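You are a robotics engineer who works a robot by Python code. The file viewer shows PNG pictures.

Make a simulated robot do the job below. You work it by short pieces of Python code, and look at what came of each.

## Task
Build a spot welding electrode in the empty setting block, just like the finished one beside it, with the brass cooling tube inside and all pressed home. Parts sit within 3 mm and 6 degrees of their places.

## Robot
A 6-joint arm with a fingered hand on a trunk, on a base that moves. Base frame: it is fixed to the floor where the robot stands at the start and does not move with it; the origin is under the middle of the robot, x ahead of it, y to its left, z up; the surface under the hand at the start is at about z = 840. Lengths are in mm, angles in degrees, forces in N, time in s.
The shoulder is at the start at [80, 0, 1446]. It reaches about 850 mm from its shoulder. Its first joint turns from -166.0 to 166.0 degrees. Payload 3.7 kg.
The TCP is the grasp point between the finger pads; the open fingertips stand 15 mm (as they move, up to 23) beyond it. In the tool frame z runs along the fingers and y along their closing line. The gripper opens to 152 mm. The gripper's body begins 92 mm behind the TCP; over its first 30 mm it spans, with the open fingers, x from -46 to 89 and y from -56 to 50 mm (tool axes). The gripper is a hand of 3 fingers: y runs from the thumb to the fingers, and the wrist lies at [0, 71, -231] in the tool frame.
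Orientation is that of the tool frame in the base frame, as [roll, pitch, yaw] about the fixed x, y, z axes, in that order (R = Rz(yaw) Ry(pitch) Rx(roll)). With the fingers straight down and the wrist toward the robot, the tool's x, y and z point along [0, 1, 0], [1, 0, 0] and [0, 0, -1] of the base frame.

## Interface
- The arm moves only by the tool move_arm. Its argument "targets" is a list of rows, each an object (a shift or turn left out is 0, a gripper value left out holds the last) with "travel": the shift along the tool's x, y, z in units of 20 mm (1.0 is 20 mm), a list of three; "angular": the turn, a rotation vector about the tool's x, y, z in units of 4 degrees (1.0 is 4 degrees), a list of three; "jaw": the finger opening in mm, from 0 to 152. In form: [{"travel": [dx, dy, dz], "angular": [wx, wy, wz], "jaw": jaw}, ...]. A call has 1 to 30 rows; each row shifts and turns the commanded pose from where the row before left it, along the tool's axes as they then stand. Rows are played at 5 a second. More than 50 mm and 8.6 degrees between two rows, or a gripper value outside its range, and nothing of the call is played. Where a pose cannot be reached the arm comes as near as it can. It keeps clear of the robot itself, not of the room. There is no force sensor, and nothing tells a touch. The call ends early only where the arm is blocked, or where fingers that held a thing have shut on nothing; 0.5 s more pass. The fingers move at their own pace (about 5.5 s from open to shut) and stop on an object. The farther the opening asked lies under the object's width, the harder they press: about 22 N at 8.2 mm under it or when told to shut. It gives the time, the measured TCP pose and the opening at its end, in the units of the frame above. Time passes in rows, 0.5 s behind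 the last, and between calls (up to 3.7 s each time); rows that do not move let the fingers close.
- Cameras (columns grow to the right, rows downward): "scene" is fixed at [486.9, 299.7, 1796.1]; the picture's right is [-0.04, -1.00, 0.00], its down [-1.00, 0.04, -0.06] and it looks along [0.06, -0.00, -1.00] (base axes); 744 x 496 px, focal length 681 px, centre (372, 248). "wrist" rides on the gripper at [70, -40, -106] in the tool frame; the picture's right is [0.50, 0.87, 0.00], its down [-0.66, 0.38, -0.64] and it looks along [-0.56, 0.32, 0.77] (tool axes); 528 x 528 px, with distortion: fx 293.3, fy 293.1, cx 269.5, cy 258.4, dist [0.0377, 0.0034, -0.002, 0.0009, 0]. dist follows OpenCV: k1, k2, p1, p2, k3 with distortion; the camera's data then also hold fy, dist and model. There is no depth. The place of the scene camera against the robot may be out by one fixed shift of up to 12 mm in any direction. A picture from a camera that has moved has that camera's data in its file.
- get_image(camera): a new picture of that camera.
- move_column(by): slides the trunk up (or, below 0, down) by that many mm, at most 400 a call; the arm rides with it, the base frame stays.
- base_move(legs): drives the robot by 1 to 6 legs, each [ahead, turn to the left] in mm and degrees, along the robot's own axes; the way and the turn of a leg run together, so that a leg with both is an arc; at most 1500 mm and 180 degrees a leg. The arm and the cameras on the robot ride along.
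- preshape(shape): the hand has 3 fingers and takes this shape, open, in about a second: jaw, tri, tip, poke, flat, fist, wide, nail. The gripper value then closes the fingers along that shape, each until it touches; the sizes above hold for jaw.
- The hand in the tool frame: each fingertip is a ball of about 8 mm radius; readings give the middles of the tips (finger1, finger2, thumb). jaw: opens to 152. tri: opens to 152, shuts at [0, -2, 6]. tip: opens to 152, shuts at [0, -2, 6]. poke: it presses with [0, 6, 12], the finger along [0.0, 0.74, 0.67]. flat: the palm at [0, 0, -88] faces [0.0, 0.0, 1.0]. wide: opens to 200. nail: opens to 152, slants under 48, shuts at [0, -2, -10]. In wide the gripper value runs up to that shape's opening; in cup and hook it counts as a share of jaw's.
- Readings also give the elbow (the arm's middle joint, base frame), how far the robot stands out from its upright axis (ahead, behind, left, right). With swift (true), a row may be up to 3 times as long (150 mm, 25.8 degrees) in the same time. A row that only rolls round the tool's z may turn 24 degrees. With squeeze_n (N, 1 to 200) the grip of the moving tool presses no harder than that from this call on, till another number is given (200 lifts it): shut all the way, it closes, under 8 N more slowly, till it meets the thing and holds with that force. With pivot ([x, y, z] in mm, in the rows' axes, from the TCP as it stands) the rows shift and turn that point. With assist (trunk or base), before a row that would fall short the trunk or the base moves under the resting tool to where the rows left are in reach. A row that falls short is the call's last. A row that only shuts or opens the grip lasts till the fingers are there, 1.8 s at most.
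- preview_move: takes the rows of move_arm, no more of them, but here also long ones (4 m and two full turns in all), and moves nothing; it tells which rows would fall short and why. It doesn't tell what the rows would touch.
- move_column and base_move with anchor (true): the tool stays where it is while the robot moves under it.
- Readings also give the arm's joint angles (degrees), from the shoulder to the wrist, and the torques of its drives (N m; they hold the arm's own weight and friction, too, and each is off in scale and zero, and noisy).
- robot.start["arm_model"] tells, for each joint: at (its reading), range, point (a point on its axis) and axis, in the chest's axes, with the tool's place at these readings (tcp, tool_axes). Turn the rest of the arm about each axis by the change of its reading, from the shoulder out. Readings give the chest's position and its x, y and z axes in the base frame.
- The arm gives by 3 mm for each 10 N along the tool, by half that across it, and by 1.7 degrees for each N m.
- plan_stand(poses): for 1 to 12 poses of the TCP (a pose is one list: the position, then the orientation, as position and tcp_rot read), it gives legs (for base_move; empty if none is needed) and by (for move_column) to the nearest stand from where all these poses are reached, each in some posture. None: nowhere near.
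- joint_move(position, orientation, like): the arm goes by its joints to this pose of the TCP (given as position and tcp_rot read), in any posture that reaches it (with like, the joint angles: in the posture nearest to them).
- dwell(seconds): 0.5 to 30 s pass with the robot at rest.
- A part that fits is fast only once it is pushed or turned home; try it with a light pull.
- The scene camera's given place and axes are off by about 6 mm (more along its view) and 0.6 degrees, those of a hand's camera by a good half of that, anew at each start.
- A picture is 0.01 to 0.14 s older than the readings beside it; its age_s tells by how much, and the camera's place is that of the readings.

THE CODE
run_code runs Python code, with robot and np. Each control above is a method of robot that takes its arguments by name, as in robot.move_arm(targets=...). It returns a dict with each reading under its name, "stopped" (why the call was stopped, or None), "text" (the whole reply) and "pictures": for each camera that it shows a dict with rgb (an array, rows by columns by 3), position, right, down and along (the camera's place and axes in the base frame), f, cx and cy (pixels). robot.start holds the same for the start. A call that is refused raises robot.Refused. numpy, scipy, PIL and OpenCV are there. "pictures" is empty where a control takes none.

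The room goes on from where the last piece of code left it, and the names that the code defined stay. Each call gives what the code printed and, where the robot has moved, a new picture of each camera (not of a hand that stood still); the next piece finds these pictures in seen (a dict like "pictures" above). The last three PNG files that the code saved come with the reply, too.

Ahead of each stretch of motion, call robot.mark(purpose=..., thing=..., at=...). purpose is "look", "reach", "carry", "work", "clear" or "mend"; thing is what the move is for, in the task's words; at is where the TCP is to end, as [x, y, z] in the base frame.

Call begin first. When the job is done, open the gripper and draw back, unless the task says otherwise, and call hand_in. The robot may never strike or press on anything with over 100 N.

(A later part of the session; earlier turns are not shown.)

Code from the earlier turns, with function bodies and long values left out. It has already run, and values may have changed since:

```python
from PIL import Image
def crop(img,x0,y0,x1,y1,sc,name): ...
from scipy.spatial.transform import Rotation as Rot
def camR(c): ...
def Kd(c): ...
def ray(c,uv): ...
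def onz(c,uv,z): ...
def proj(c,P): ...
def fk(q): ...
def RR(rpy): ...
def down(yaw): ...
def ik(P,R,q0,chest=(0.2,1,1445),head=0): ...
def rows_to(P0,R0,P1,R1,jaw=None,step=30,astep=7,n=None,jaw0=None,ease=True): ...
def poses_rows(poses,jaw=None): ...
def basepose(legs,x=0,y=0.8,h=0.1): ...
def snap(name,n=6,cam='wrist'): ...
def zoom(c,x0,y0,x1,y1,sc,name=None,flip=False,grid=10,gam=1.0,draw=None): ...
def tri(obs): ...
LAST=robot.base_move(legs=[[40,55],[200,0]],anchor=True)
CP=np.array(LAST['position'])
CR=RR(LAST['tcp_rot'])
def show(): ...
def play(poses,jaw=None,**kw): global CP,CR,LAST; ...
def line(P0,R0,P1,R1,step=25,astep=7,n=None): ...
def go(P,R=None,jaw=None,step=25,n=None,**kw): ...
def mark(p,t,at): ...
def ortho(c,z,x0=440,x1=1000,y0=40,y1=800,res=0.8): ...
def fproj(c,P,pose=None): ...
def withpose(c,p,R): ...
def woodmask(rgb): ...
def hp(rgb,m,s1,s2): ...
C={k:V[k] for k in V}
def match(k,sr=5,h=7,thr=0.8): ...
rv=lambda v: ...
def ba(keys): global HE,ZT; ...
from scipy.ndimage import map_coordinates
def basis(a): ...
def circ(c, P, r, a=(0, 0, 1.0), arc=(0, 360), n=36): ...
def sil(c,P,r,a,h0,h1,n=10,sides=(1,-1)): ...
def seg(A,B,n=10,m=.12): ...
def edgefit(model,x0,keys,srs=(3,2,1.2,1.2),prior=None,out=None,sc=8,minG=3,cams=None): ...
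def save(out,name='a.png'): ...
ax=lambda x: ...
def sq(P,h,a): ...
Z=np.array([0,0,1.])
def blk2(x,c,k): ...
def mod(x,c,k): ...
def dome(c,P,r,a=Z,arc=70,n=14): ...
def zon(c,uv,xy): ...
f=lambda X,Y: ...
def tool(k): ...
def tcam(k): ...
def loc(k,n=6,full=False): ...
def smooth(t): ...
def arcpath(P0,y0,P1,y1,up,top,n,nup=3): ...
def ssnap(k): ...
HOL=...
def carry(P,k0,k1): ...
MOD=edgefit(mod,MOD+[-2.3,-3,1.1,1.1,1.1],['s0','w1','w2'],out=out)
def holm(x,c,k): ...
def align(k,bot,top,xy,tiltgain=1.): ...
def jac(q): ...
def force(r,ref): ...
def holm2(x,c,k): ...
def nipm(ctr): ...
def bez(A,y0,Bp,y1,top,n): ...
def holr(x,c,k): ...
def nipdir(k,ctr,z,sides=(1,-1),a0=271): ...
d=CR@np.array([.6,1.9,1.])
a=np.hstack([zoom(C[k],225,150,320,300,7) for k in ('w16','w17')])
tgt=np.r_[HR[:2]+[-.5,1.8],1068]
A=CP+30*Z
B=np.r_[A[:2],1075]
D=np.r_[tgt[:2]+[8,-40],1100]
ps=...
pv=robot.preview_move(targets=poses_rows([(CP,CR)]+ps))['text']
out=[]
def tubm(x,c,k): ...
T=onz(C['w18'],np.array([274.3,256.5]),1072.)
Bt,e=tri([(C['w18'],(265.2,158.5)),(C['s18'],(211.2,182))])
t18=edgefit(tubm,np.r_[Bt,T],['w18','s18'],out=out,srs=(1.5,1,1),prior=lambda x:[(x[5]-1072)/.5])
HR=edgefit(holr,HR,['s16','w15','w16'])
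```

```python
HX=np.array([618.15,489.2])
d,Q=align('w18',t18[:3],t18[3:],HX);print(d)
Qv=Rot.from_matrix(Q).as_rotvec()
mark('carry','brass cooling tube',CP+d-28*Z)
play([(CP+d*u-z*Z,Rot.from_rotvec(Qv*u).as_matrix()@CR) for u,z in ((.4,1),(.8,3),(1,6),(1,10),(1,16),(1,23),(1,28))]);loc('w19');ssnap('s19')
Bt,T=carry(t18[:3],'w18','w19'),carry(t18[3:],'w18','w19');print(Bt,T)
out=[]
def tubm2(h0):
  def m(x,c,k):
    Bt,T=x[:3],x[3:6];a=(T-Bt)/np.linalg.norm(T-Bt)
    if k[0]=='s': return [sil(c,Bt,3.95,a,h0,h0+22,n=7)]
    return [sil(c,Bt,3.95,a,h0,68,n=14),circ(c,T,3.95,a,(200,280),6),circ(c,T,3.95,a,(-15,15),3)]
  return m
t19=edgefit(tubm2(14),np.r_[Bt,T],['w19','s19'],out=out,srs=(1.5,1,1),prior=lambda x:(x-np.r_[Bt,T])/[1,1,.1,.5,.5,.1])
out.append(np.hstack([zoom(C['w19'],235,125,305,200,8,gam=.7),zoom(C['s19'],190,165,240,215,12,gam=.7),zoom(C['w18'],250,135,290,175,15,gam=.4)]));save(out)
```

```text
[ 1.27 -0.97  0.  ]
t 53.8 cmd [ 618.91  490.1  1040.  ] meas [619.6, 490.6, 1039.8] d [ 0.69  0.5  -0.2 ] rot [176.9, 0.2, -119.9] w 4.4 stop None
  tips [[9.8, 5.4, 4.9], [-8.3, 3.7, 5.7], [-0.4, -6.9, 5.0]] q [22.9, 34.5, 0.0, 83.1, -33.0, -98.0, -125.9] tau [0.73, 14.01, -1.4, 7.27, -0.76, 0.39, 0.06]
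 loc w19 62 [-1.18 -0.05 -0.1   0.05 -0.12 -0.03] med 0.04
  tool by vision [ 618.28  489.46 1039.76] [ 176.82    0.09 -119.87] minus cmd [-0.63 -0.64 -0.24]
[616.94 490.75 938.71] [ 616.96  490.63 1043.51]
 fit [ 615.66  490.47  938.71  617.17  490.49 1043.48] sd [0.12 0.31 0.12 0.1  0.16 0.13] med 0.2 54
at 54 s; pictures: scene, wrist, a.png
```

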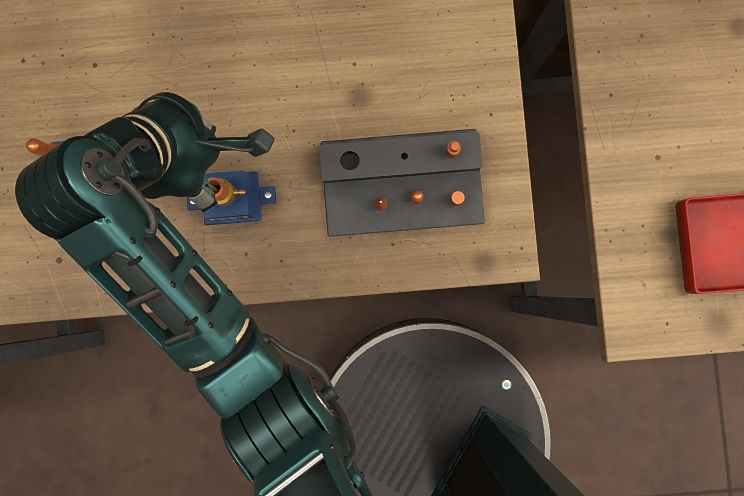

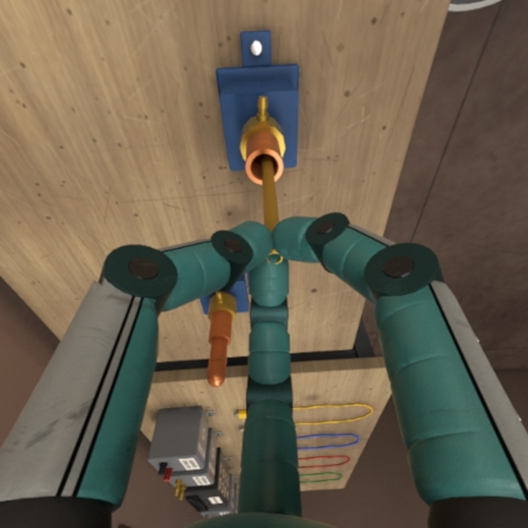

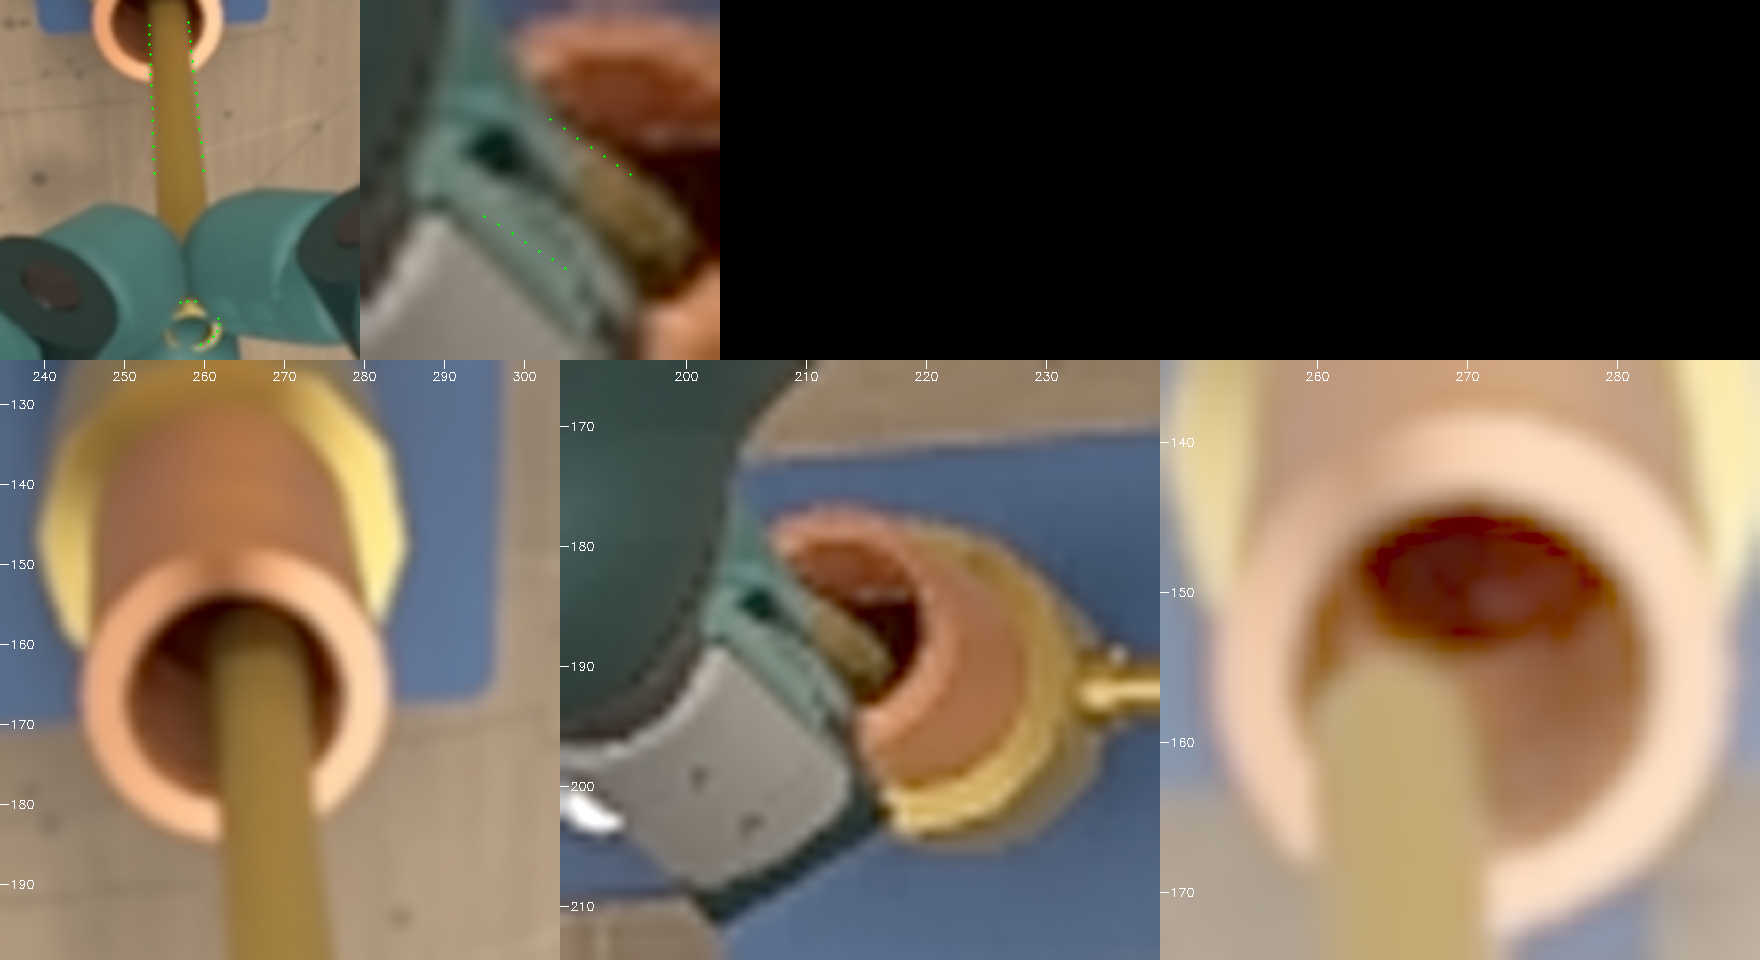

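```python
t19=edgefit(tubm2(14),np.r_[Bt,T],['w19'],srs=(1.5,1,1),prior=lambda x:(x-np.r_[Bt,T])/[1,.1,.1,.5,.5,.1])
d,Q=align('w19',t19[:3],t19[3:],HX);print(d);Qv=Rot.from_matrix(Q).as_rotvec();REF=LAST
mark('carry','brass cooling tube',CP+d-36*Z)
play([(CP+d*u-z*Z,Rot.from_rotvec(Qv*u).as_matrix()@CR) for u,z in ((.7,1),(1,3),(1,7),(1,12),(1,18),(1,24),(1,30),(1,34),(1,36))]);loc('w20');print('force',force(LAST,REF))
Bt,T=carry(t19[:3],'w19','w20'),carry(t19[3:],'w19','w20');print(Bt,T);out=[]
t20=edgefit(tubm2(45),np.r_[Bt,T],['w20'],out=out,srs=(1.5,1,1),prior=lambda x:(x-np.r_[Bt,T])/[1,.1,.1,.5,.5,.1])
out.append(np.hstack([zoom(C[k],235,140,305,280,7,gam=.7) for k in ('w18','w19','w20')]));save(out)
```

```text
fit [ 615.61  490.76  938.71  617.17  490.47 1043.49] sd [0.12 0.12 0.12 0.11 0.16 0.12] med 0.2 42
[ 1.03 -1.28  0.  ]
t 56.1 cmd [ 619.94  488.82 1004.  ] meas [621.7, 488.0, 1003.7] d [ 1.76 -0.82 -0.3 ] rot [177.2, 0.4, -119.8] w 4.4 stop None
  tips [[9.8, 5.4, 4.9], [-8.3, 3.7, 5.7], [-0.4, -6.9, 5.0]] q [23.2, 32.4, 0.0, 78.6, -32.9, -92.0, -122.5] tau [0.35, 13.79, -1.19, 7.24, -0.88, 0.32, 0.11]
 loc w20 61 [-1.05  0.23  0.7  -0.01 -0.    0.03] med 0.05
  tool by vision [ 620.95  486.84 1003.4 ] [ 177.27    0.35 -119.87] minus cmd [ 1.01 -1.98 -0.6 ]
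force [-0.67  0.26  0.01]
[619.21 488.14 902.33] [ 619.81  487.85 1007.12]
 fit [ 618.04  488.15  902.33  620.44  487.88 1007.12] sd [0.21 0.12 0.12 0.15 0.15 0.12] med 0.2 40
at 56 s; pictures: scene, wrist, a.png
```

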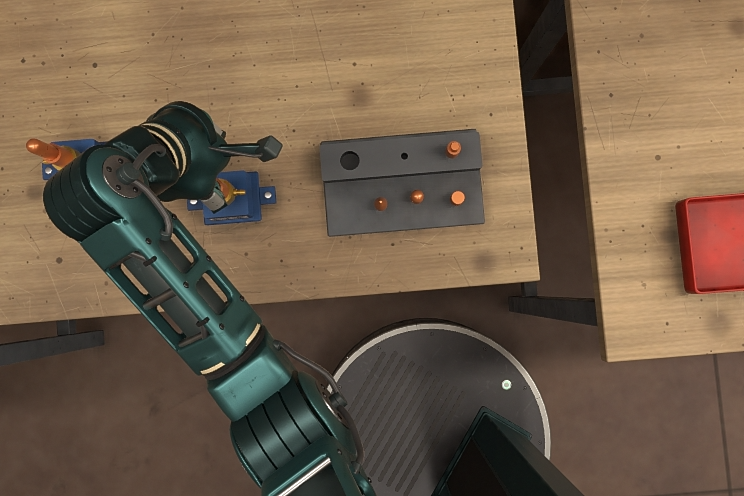

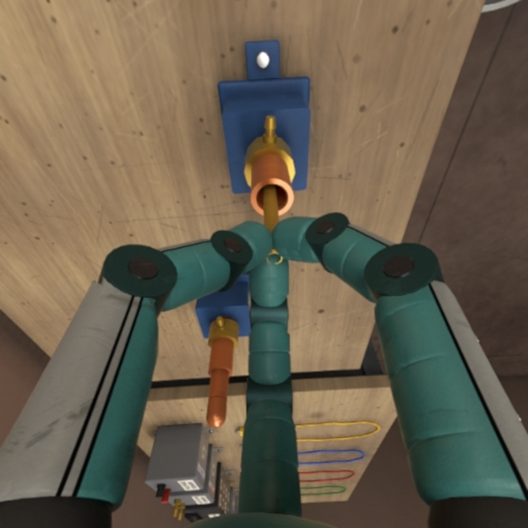

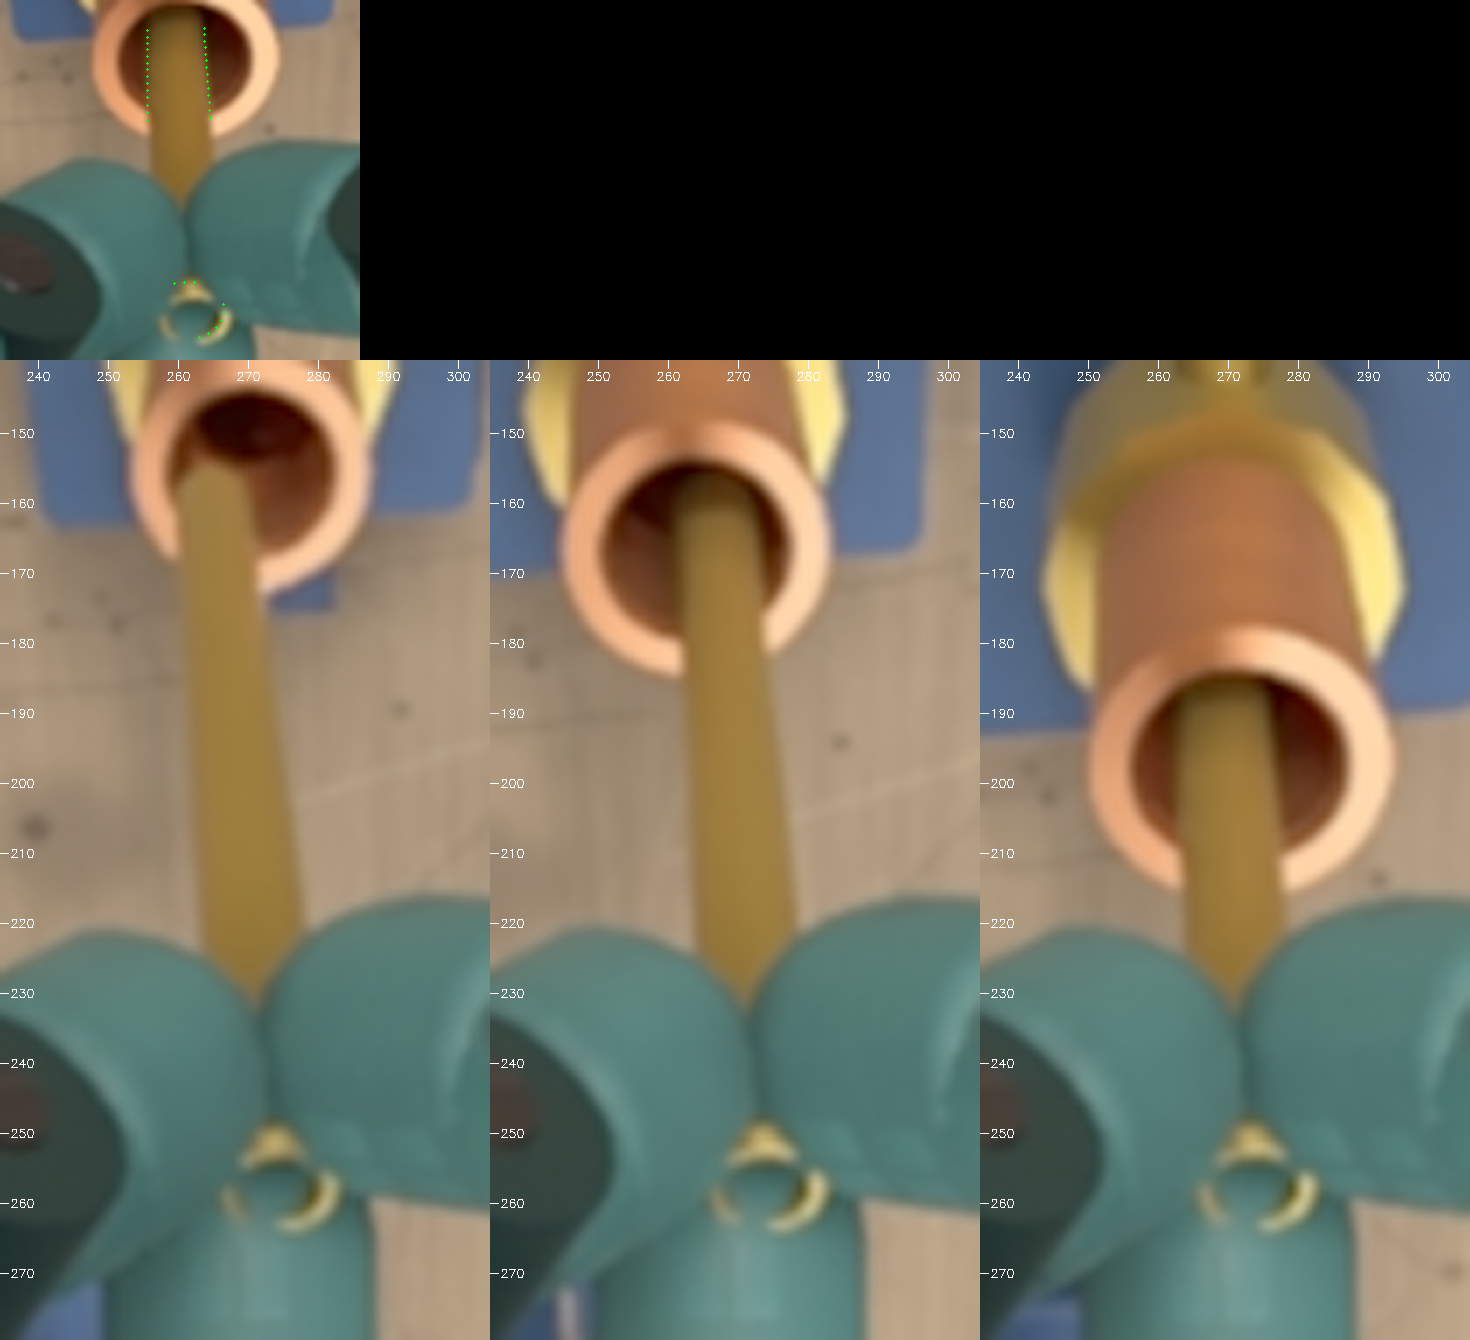

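```python
d,Q=align('w20',t20[:3],t20[3:],HX);d*=.8;print(d);Qv=Rot.from_matrix(Q).as_rotvec();REF=LAST
mark('carry','brass cooling tube',CP+d-22*Z)
play([(CP+d*u-z*Z,Rot.from_rotvec(Qv*u).as_matrix()@CR) for u,z in ((.7,1),(1,3),(1,7),(1,11),(1,15),(1,19),(1,22))]);loc('w21');print('force',force(LAST,REF))
Bt,T=carry(t20[:3],'w20','w21'),carry(t20[3:],'w20','w21');print(Bt,T);out=[]
out.append(np.hstack([zoom(C[k],235,160,305,280,7,gam=.7) for k in ('w20','w21')]));save(out)
```

```text
[-1.76  1.05  0.  ]
t 58.0 cmd [618.18 489.87 982.  ] meas [619.8, 488.6, 980.8] d [ 1.62 -1.27 -1.2 ] rot [178.8, 0.8, -119.8] w 4.1 stop None
  tips [[9.8, 5.4, 4.9], [-8.3, 3.7, 5.7], [-0.4, -6.9, 5.0]] q [22.2, 30.5, 0.0, 76.6, -34.4, -88.1, -119.3] tau [0.87, 13.98, -1.14, 7.45, -0.81, 0.44, 0.07]
 loc w21 57 [ 0.2  -0.01 -0.69  0.04 -0.    0.02] med 0.05
  tool by vision [619.05 488.42 980.48] [ 178.93    0.8  -119.83] minus cmd [ 0.87 -1.44 -1.52]
force [ 0.83 -0.46  0.07]
[619.07 488.97 879.37] [618.43 489.49 984.18]
at 58 s; pictures: scene, wrist, a.png
```

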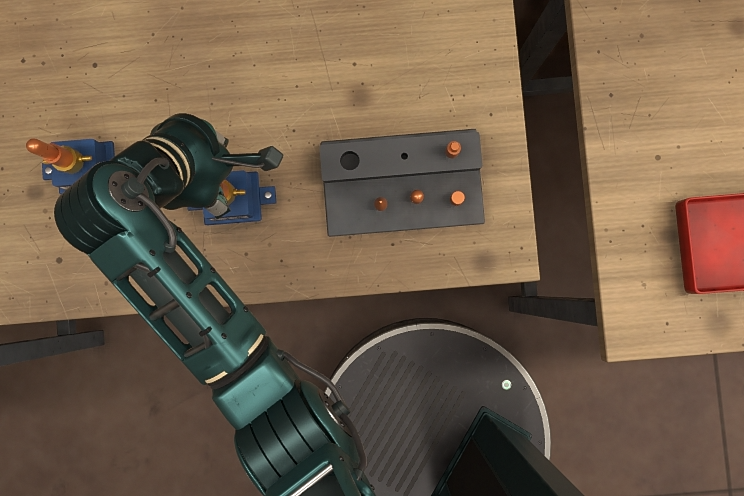

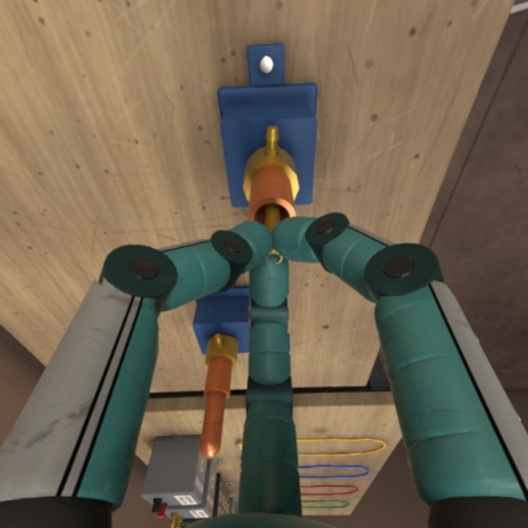

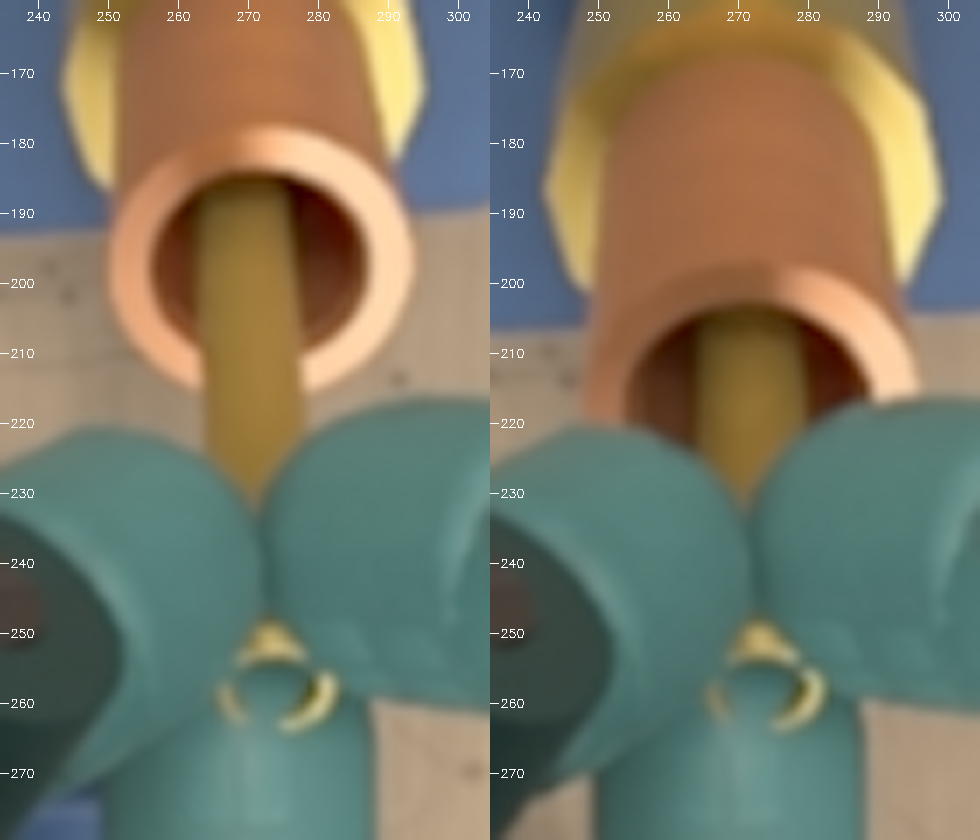

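```python
REF=LAST;mark('carry','brass cooling tube',CP-12*Z)
play([(CP-z*Z,CR) for z in (2,5,8,10,12)]);loc('w22');print('force',force(LAST,REF))
Bt,T=carry(t20[:3],'w20','w22'),carry(t20[3:],'w20','w22');print(Bt,T);out=[]
out.append(np.hstack([zoom(C[k],235,160,305,280,7,gam=.7) for k in ('w21','w22')]));save(out)
```

```text
t 59.5 cmd [618.18 489.87 970.  ] meas [619.0, 487.6, 969.7] d [ 0.82 -2.27 -0.3 ] rot [178.8, 0.9, -119.8] w 4.2 stop None
  tips [[9.8, 5.4, 4.9], [-8.3, 3.7, 5.7], [-0.4, -6.9, 5.0]] q [22.2, 30.1, 0.0, 74.8, -34.5, -86.2, -118.0] tau [0.67, 13.38, -1.42, 7.61, -0.81, 0.48, 0.11]
 loc w22 52 [ 0.18 -0.66 -0.74 -0.02 -0.08 -0.03] med 0.05
  tool by vision [618.84 488.38 969.35] [ 178.93    0.81 -119.83] minus cmd [ 0.66 -1.48 -0.65]
force [-0.53  0.06 -0.37]
[618.87 488.94 868.23] [618.22 489.45 973.05]
at 60 s; pictures: scene, wrist, a.png
```

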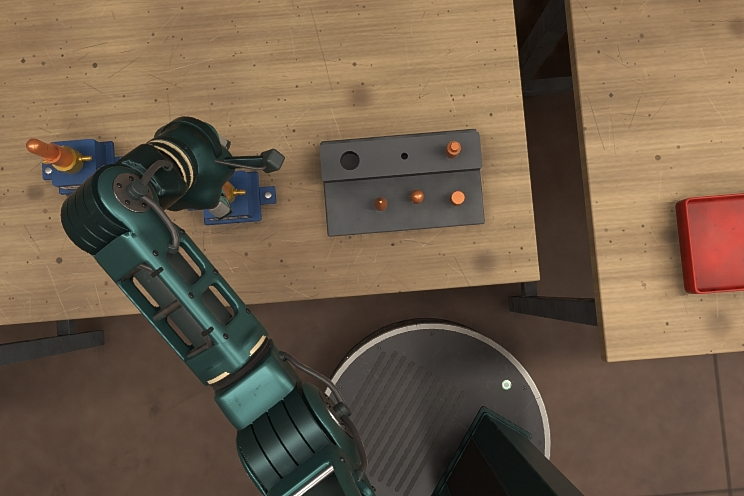

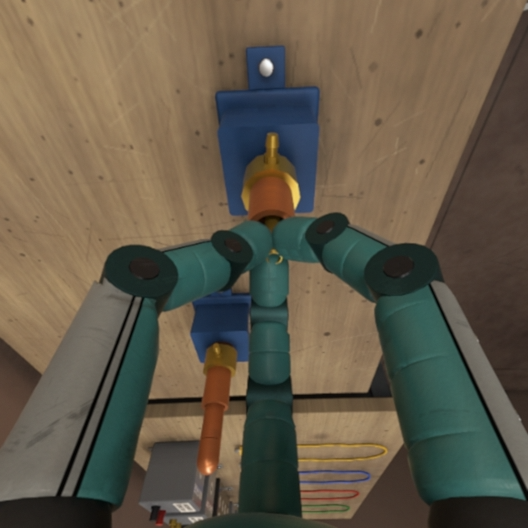

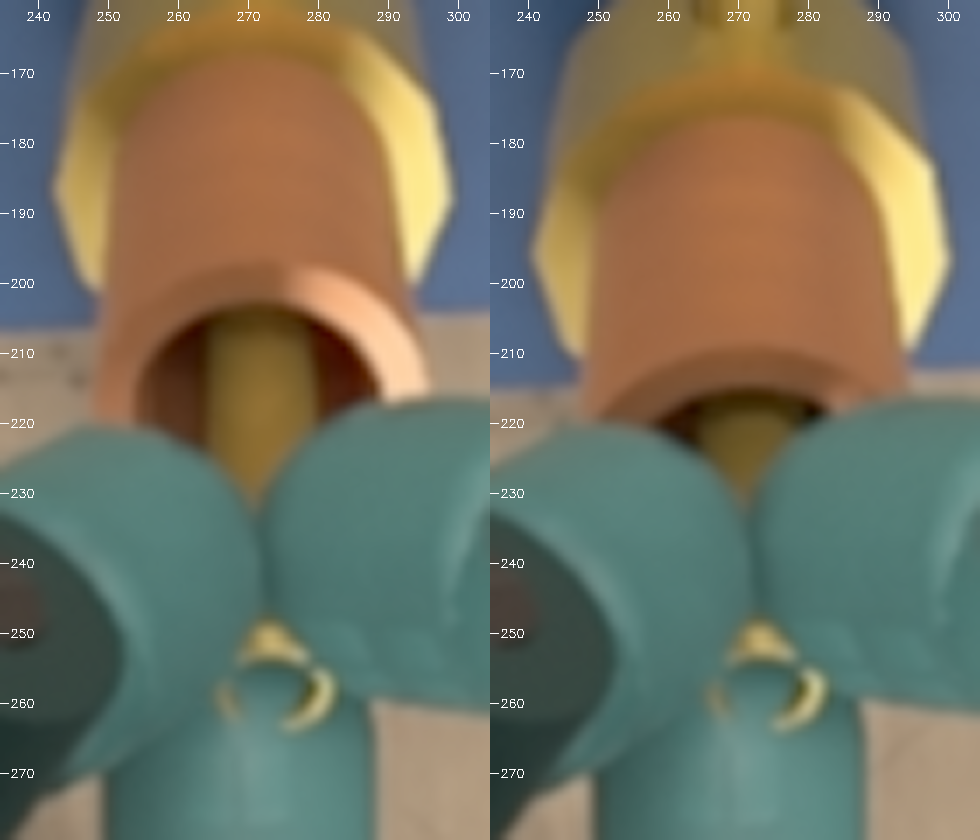

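```python
REF=LAST;mark('work','brass cooling tube',CP-7*Z)
play([(CP-z*Z,CR) for z in (1.5,3,4.5,6,7)]);loc('w23');print('force',force(LAST,REF))
Bt,T=carry(t20[:3],'w20','w23'),carry(t20[3:],'w20','w23');print(Bt,T);out=[]
out.append(np.hstack([zoom(C[k],215,170,325,280,7,gam=.7) for k in ('w22','w23')]));save(out)
```

```text
t 61.0 cmd [618.18 489.87 963.  ] meas [618.6, 488.5, 965.3] d [ 0.42 -1.37  2.3 ] rot [179.0, 0.9, -119.8] w 4.2 stop None
  tips [[9.8, 5.4, 4.9], [-8.3, 3.7, 5.7], [-0.4, -6.9, 5.0]] q [22.2, 30.0, 0.0, 73.9, -34.6, -85.3, -117.4] tau [0.94, 11.28, -1.08, 4.8, -0.33, 0.14, 0.09]
 loc w23 49 [ 0.74 -0.67  0.15  0.07 -0.05  0.06] med 0.05
  tool by vision [618.53 488.35 964.98] [ 179.03    0.98 -119.84] minus cmd [ 0.35 -1.51  1.98]
force [ 1.54  0.42 -7.05]
[618.86 489.09 863.86] [617.9  489.41 968.68]
at 61 s; pictures: scene, wrist, a.png
```

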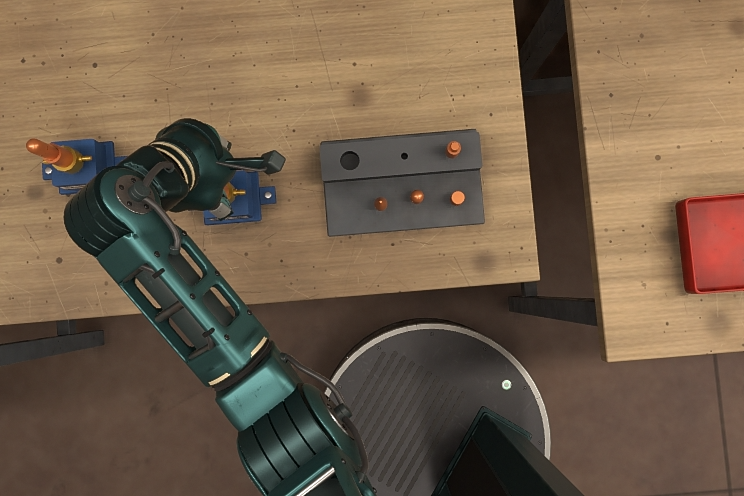

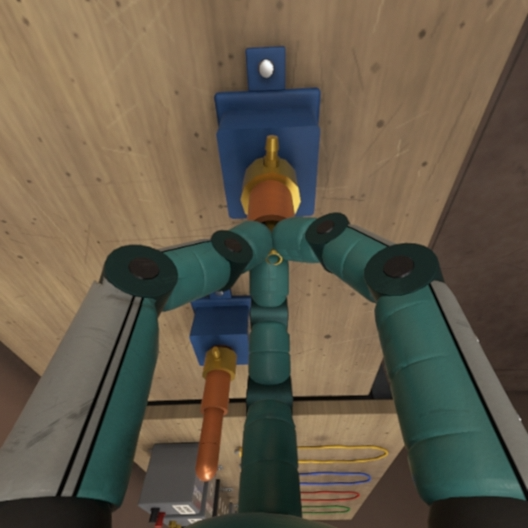

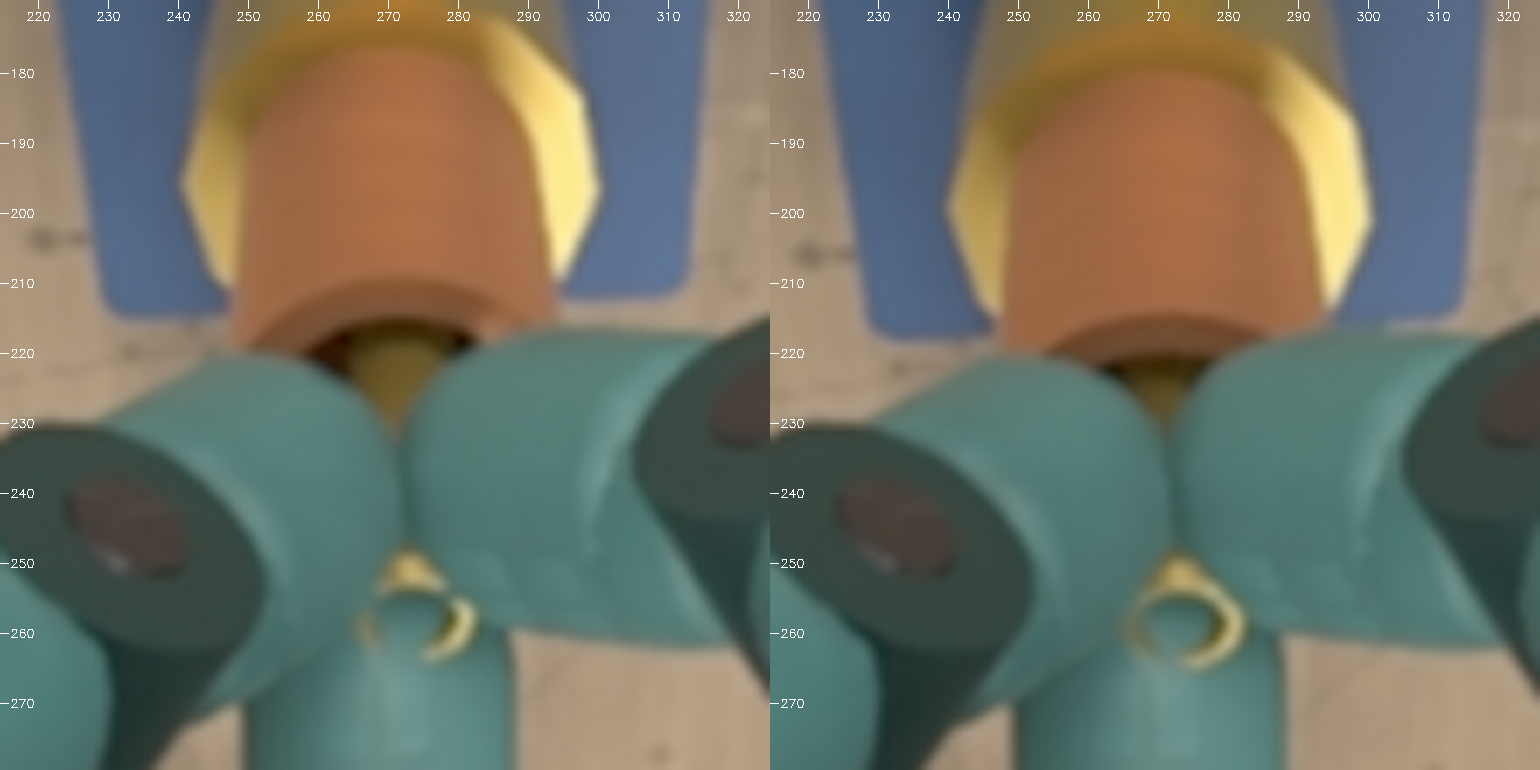

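```python
mark('work','brass cooling tube',CP-6*Z)
play([(CP-z*Z,CR) for z in (1.5,3,4.5,6)]);loc('w24');print('force',force(LAST,REF))
Bt,T=carry(t20[:3],'w20','w24'),carry(t20[3:],'w20','w24');print(Bt,T);out=[]
out.append(np.hstack([zoom(C[k],215,170,325,280,7,gam=.7) for k in ('w23','w24')]));save(out)
```

```text
t 62.3 cmd [618.18 489.87 957.  ] meas [619.9, 490.1, 963.6] d [1.72 0.23 6.6 ] rot [179.3, 1.3, -119.9] w 4.8 stop None
  tips [[9.8, 5.4, 4.9], [-7.0, 3.8, 4.7], [-0.4, -6.9, 5.0]] q [22.2, 30.1, 0.0, 73.4, -34.6, -84.7, -117.0] tau [1.0, 6.79, -1.28, 2.15, 0.24, -0.27, 0.03]
 loc w24 50 [-0.75 -0.54  0.52 -0.05 -0.    0.  ] med 0.05
  tool by vision [619.38 488.73 963.92] [ 179.18    1.28 -119.86] minus cmd [ 1.2  -1.14  6.92]
force [  1.23   0.2  -15.72]
[620.21 489.8  862.81] [618.73 489.78 967.62]
at 62 s; pictures: scene, wrist, a.png
```

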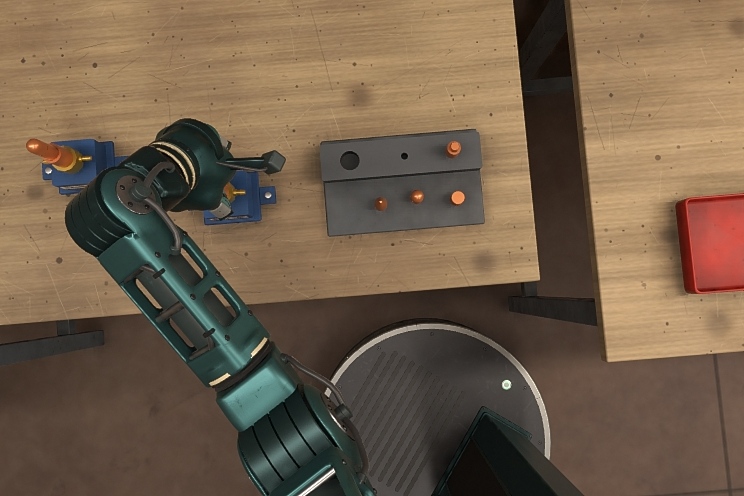

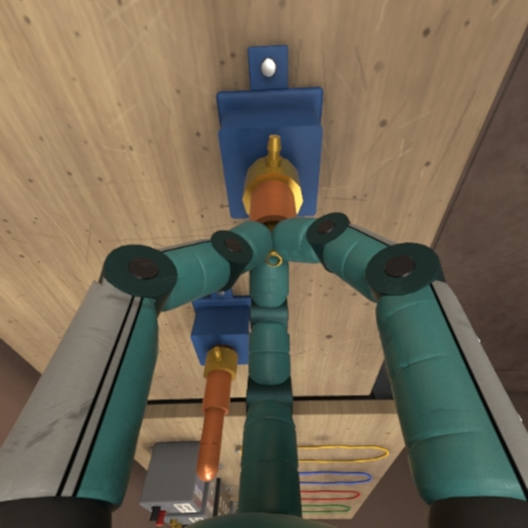

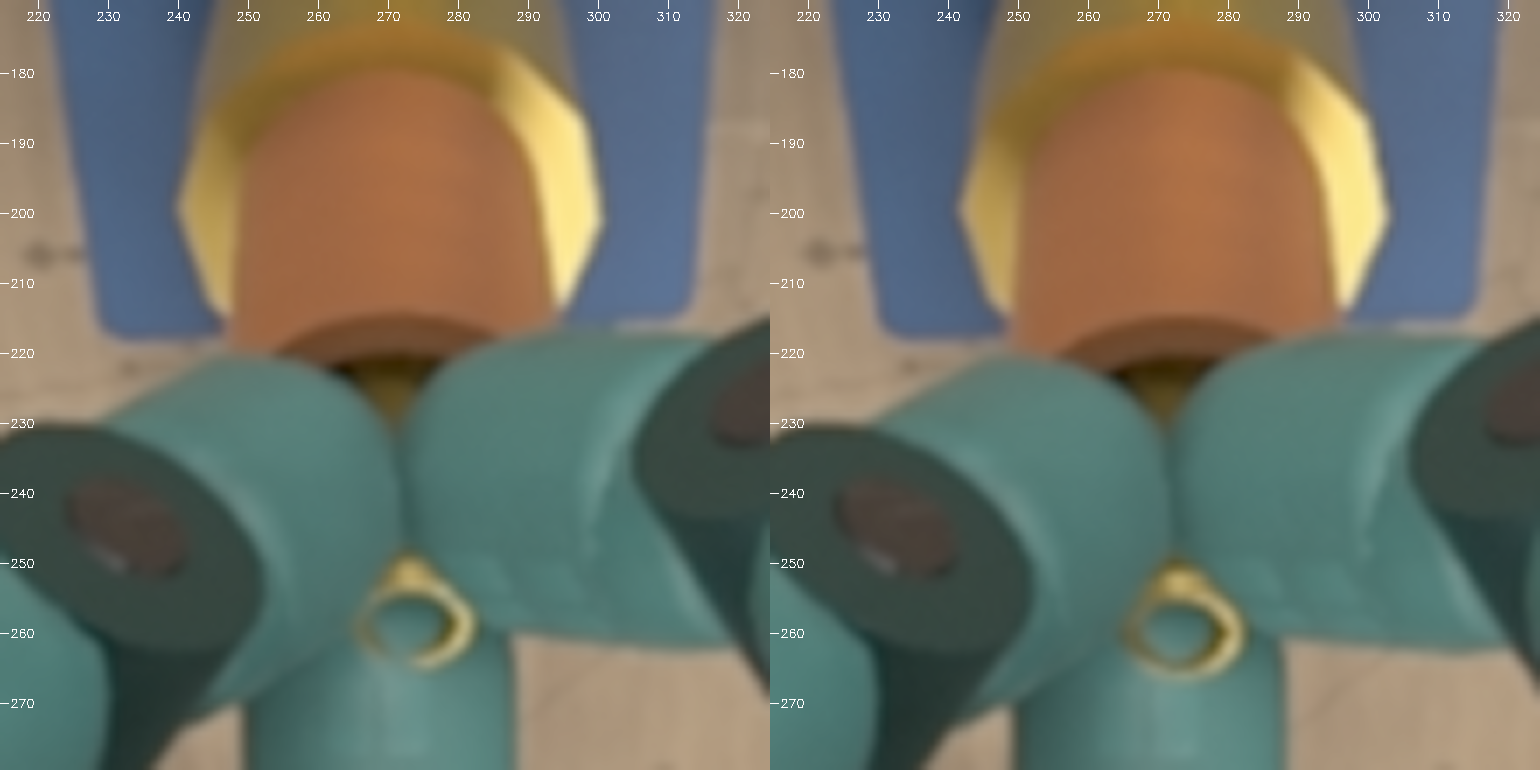

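```python
mark('work','brass cooling tube',CP+11.5*Z)
play([(CP+z*Z,CR) for z in (3,6,9,11.5)]);loc('w25');print('force',force(LAST,REF))
Bt,T=carry(t20[:3],'w20','w25'),carry(t20[3:],'w20','w25');print(Bt,T);out=[]
def holz(x,c,k):
    P=x[:3];return [circ(c,P,HOL[3],arc=(-35,35),n=10),circ(c,P-34.4*Z,HOL[3],arc=(-70,70),n=16),sil(c,P,HOL[3],Z,-30,-16,n=6)]
for k in ('w21','w22','w23','w24','w25'): edgefit(holz,np.r_[HX,955],[k],prior=lambda x:[(x[1]-HX[1])/.02])
out.append(np.hstack([zoom(C[k],215,120,325,280,7,gam=.7) for k in ('w22','w25')]));save(out)
```

```text
t 63.6 cmd [618.18 489.87 968.5 ] meas [617.9, 489.7, 969.2] d [-0.28 -0.17  0.7 ] rot [178.9, 1.0, -119.9] w 4.8 stop None
  tips [[9.8, 5.4, 4.9], [-7.0, 3.8, 4.7], [-0.4, -6.9, 5.0]] q [22.1, 29.9, 0.0, 74.9, -34.5, -86.3, -117.8] tau [0.82, 13.21, -1.32, 6.78, -0.86, 0.48, 0.09]
 loc w25 50 [ 0.11  0.33 -0.35 -0.02 -0.07  0.06] med 0.05
  tool by vision [617.18 488.58 968.22] [ 178.94    0.88 -119.85] minus cmd [-1.   -1.28 -0.28]
force [ 1.07  0.17 -1.87]
[617.28 489.25 867.1 ] [616.55 489.64 971.92]
 fit [618.12 489.21 954.22] sd [0.05 0.03 0.15] med 0.2 38
 fit [618.16 489.21 954.21] sd [0.05 0.03 0.11] med 0.2 38
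 fit [618.1  489.2  954.15] sd [0.05 0.02 0.1 ] med 0.19 39
 fit [618.12 489.21 954.01] sd [0.05 0.03 0.1 ] med 0.2 38
 fit [618.16 489.2  954.15] sd [0.05 0.02 0.1 ] med 0.1 37
at 64 s; pictures: scene, wrist, a.png
```

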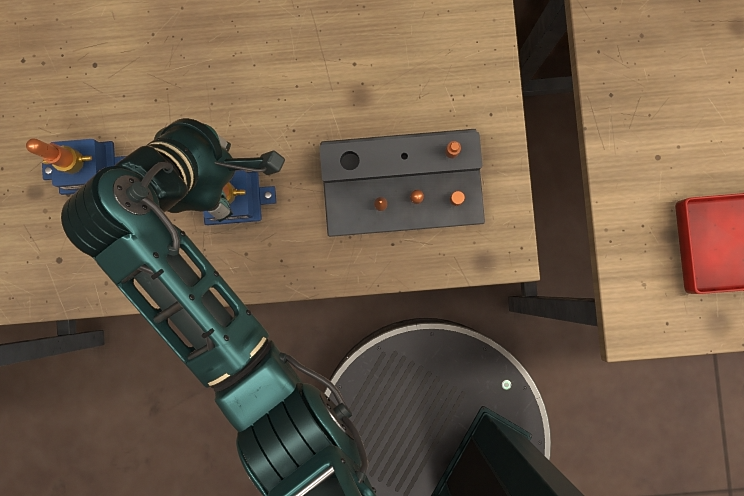

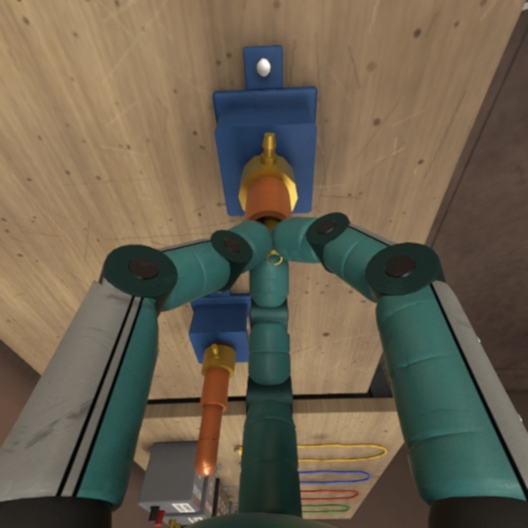

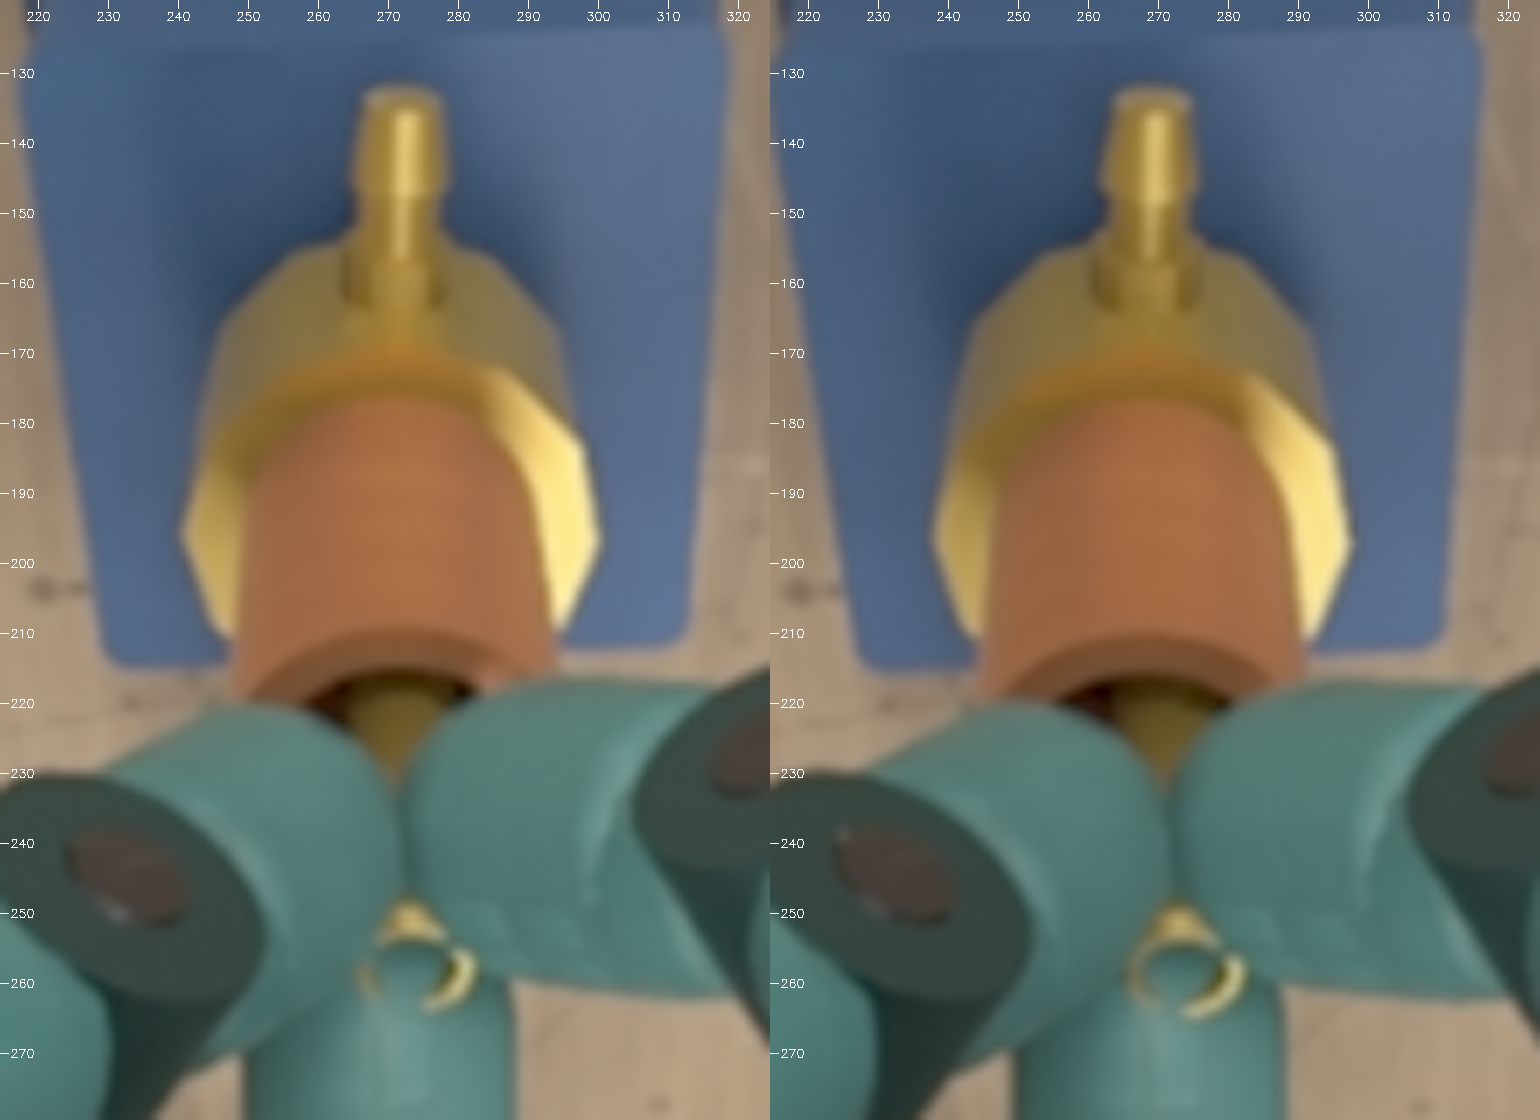

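```python
mark('work','brass cooling tube',CP-18*Z)
play([(CP-z*Z,CR) for z in (3,7,11,14,16,18)]);loc('w26');print('force',force(LAST,REF))
Bt,T=carry(t20[:3],'w20','w26'),carry(t20[3:],'w20','w26');print(Bt,T);out=[]
edgefit(holz,np.r_[HX,955],['w26'],prior=lambda x:[(x[1]-HX[1])/.02])
out.append(np.hstack([zoom(C[k],215,170,325,280,7,gam=.7) for k in ('w24','w26')]));save(out)
```

```text
t 65.1 cmd [618.18 489.87 950.5 ] meas [619.2, 490.8, 961.0] d [ 1.02  0.93 10.5 ] rot [179.4, 1.5, -119.9] w 5.4 stop None
  tips [[9.8, 5.4, 4.9], [-8.1, 4.0, 5.4], [0.0, -5.9, 4.0]] q [22.0, 30.2, 0.0, 72.4, -34.8, -84.0, -116.3] tau [0.13, 4.48, -1.42, -1.22, 1.09, -0.28, 0.17]
 loc w26 51 [ 0.35  0.1  -2.24 -0.02  0.05 -0.  ] med 0.05
  tool by vision [619.59 490.01 961.48] [ 179.35    1.48 -119.84] minus cmd [ 1.41  0.15 10.98]
force [  3.28   3.23 -25.23]
[620.85 491.23 860.37] [618.92 491.06 965.17]
 fit [618.32 489.21 954.26] sd [0.05 0.03 0.1 ] med 0.17 35
at 65 s; pictures: scene, wrist, a.png
```

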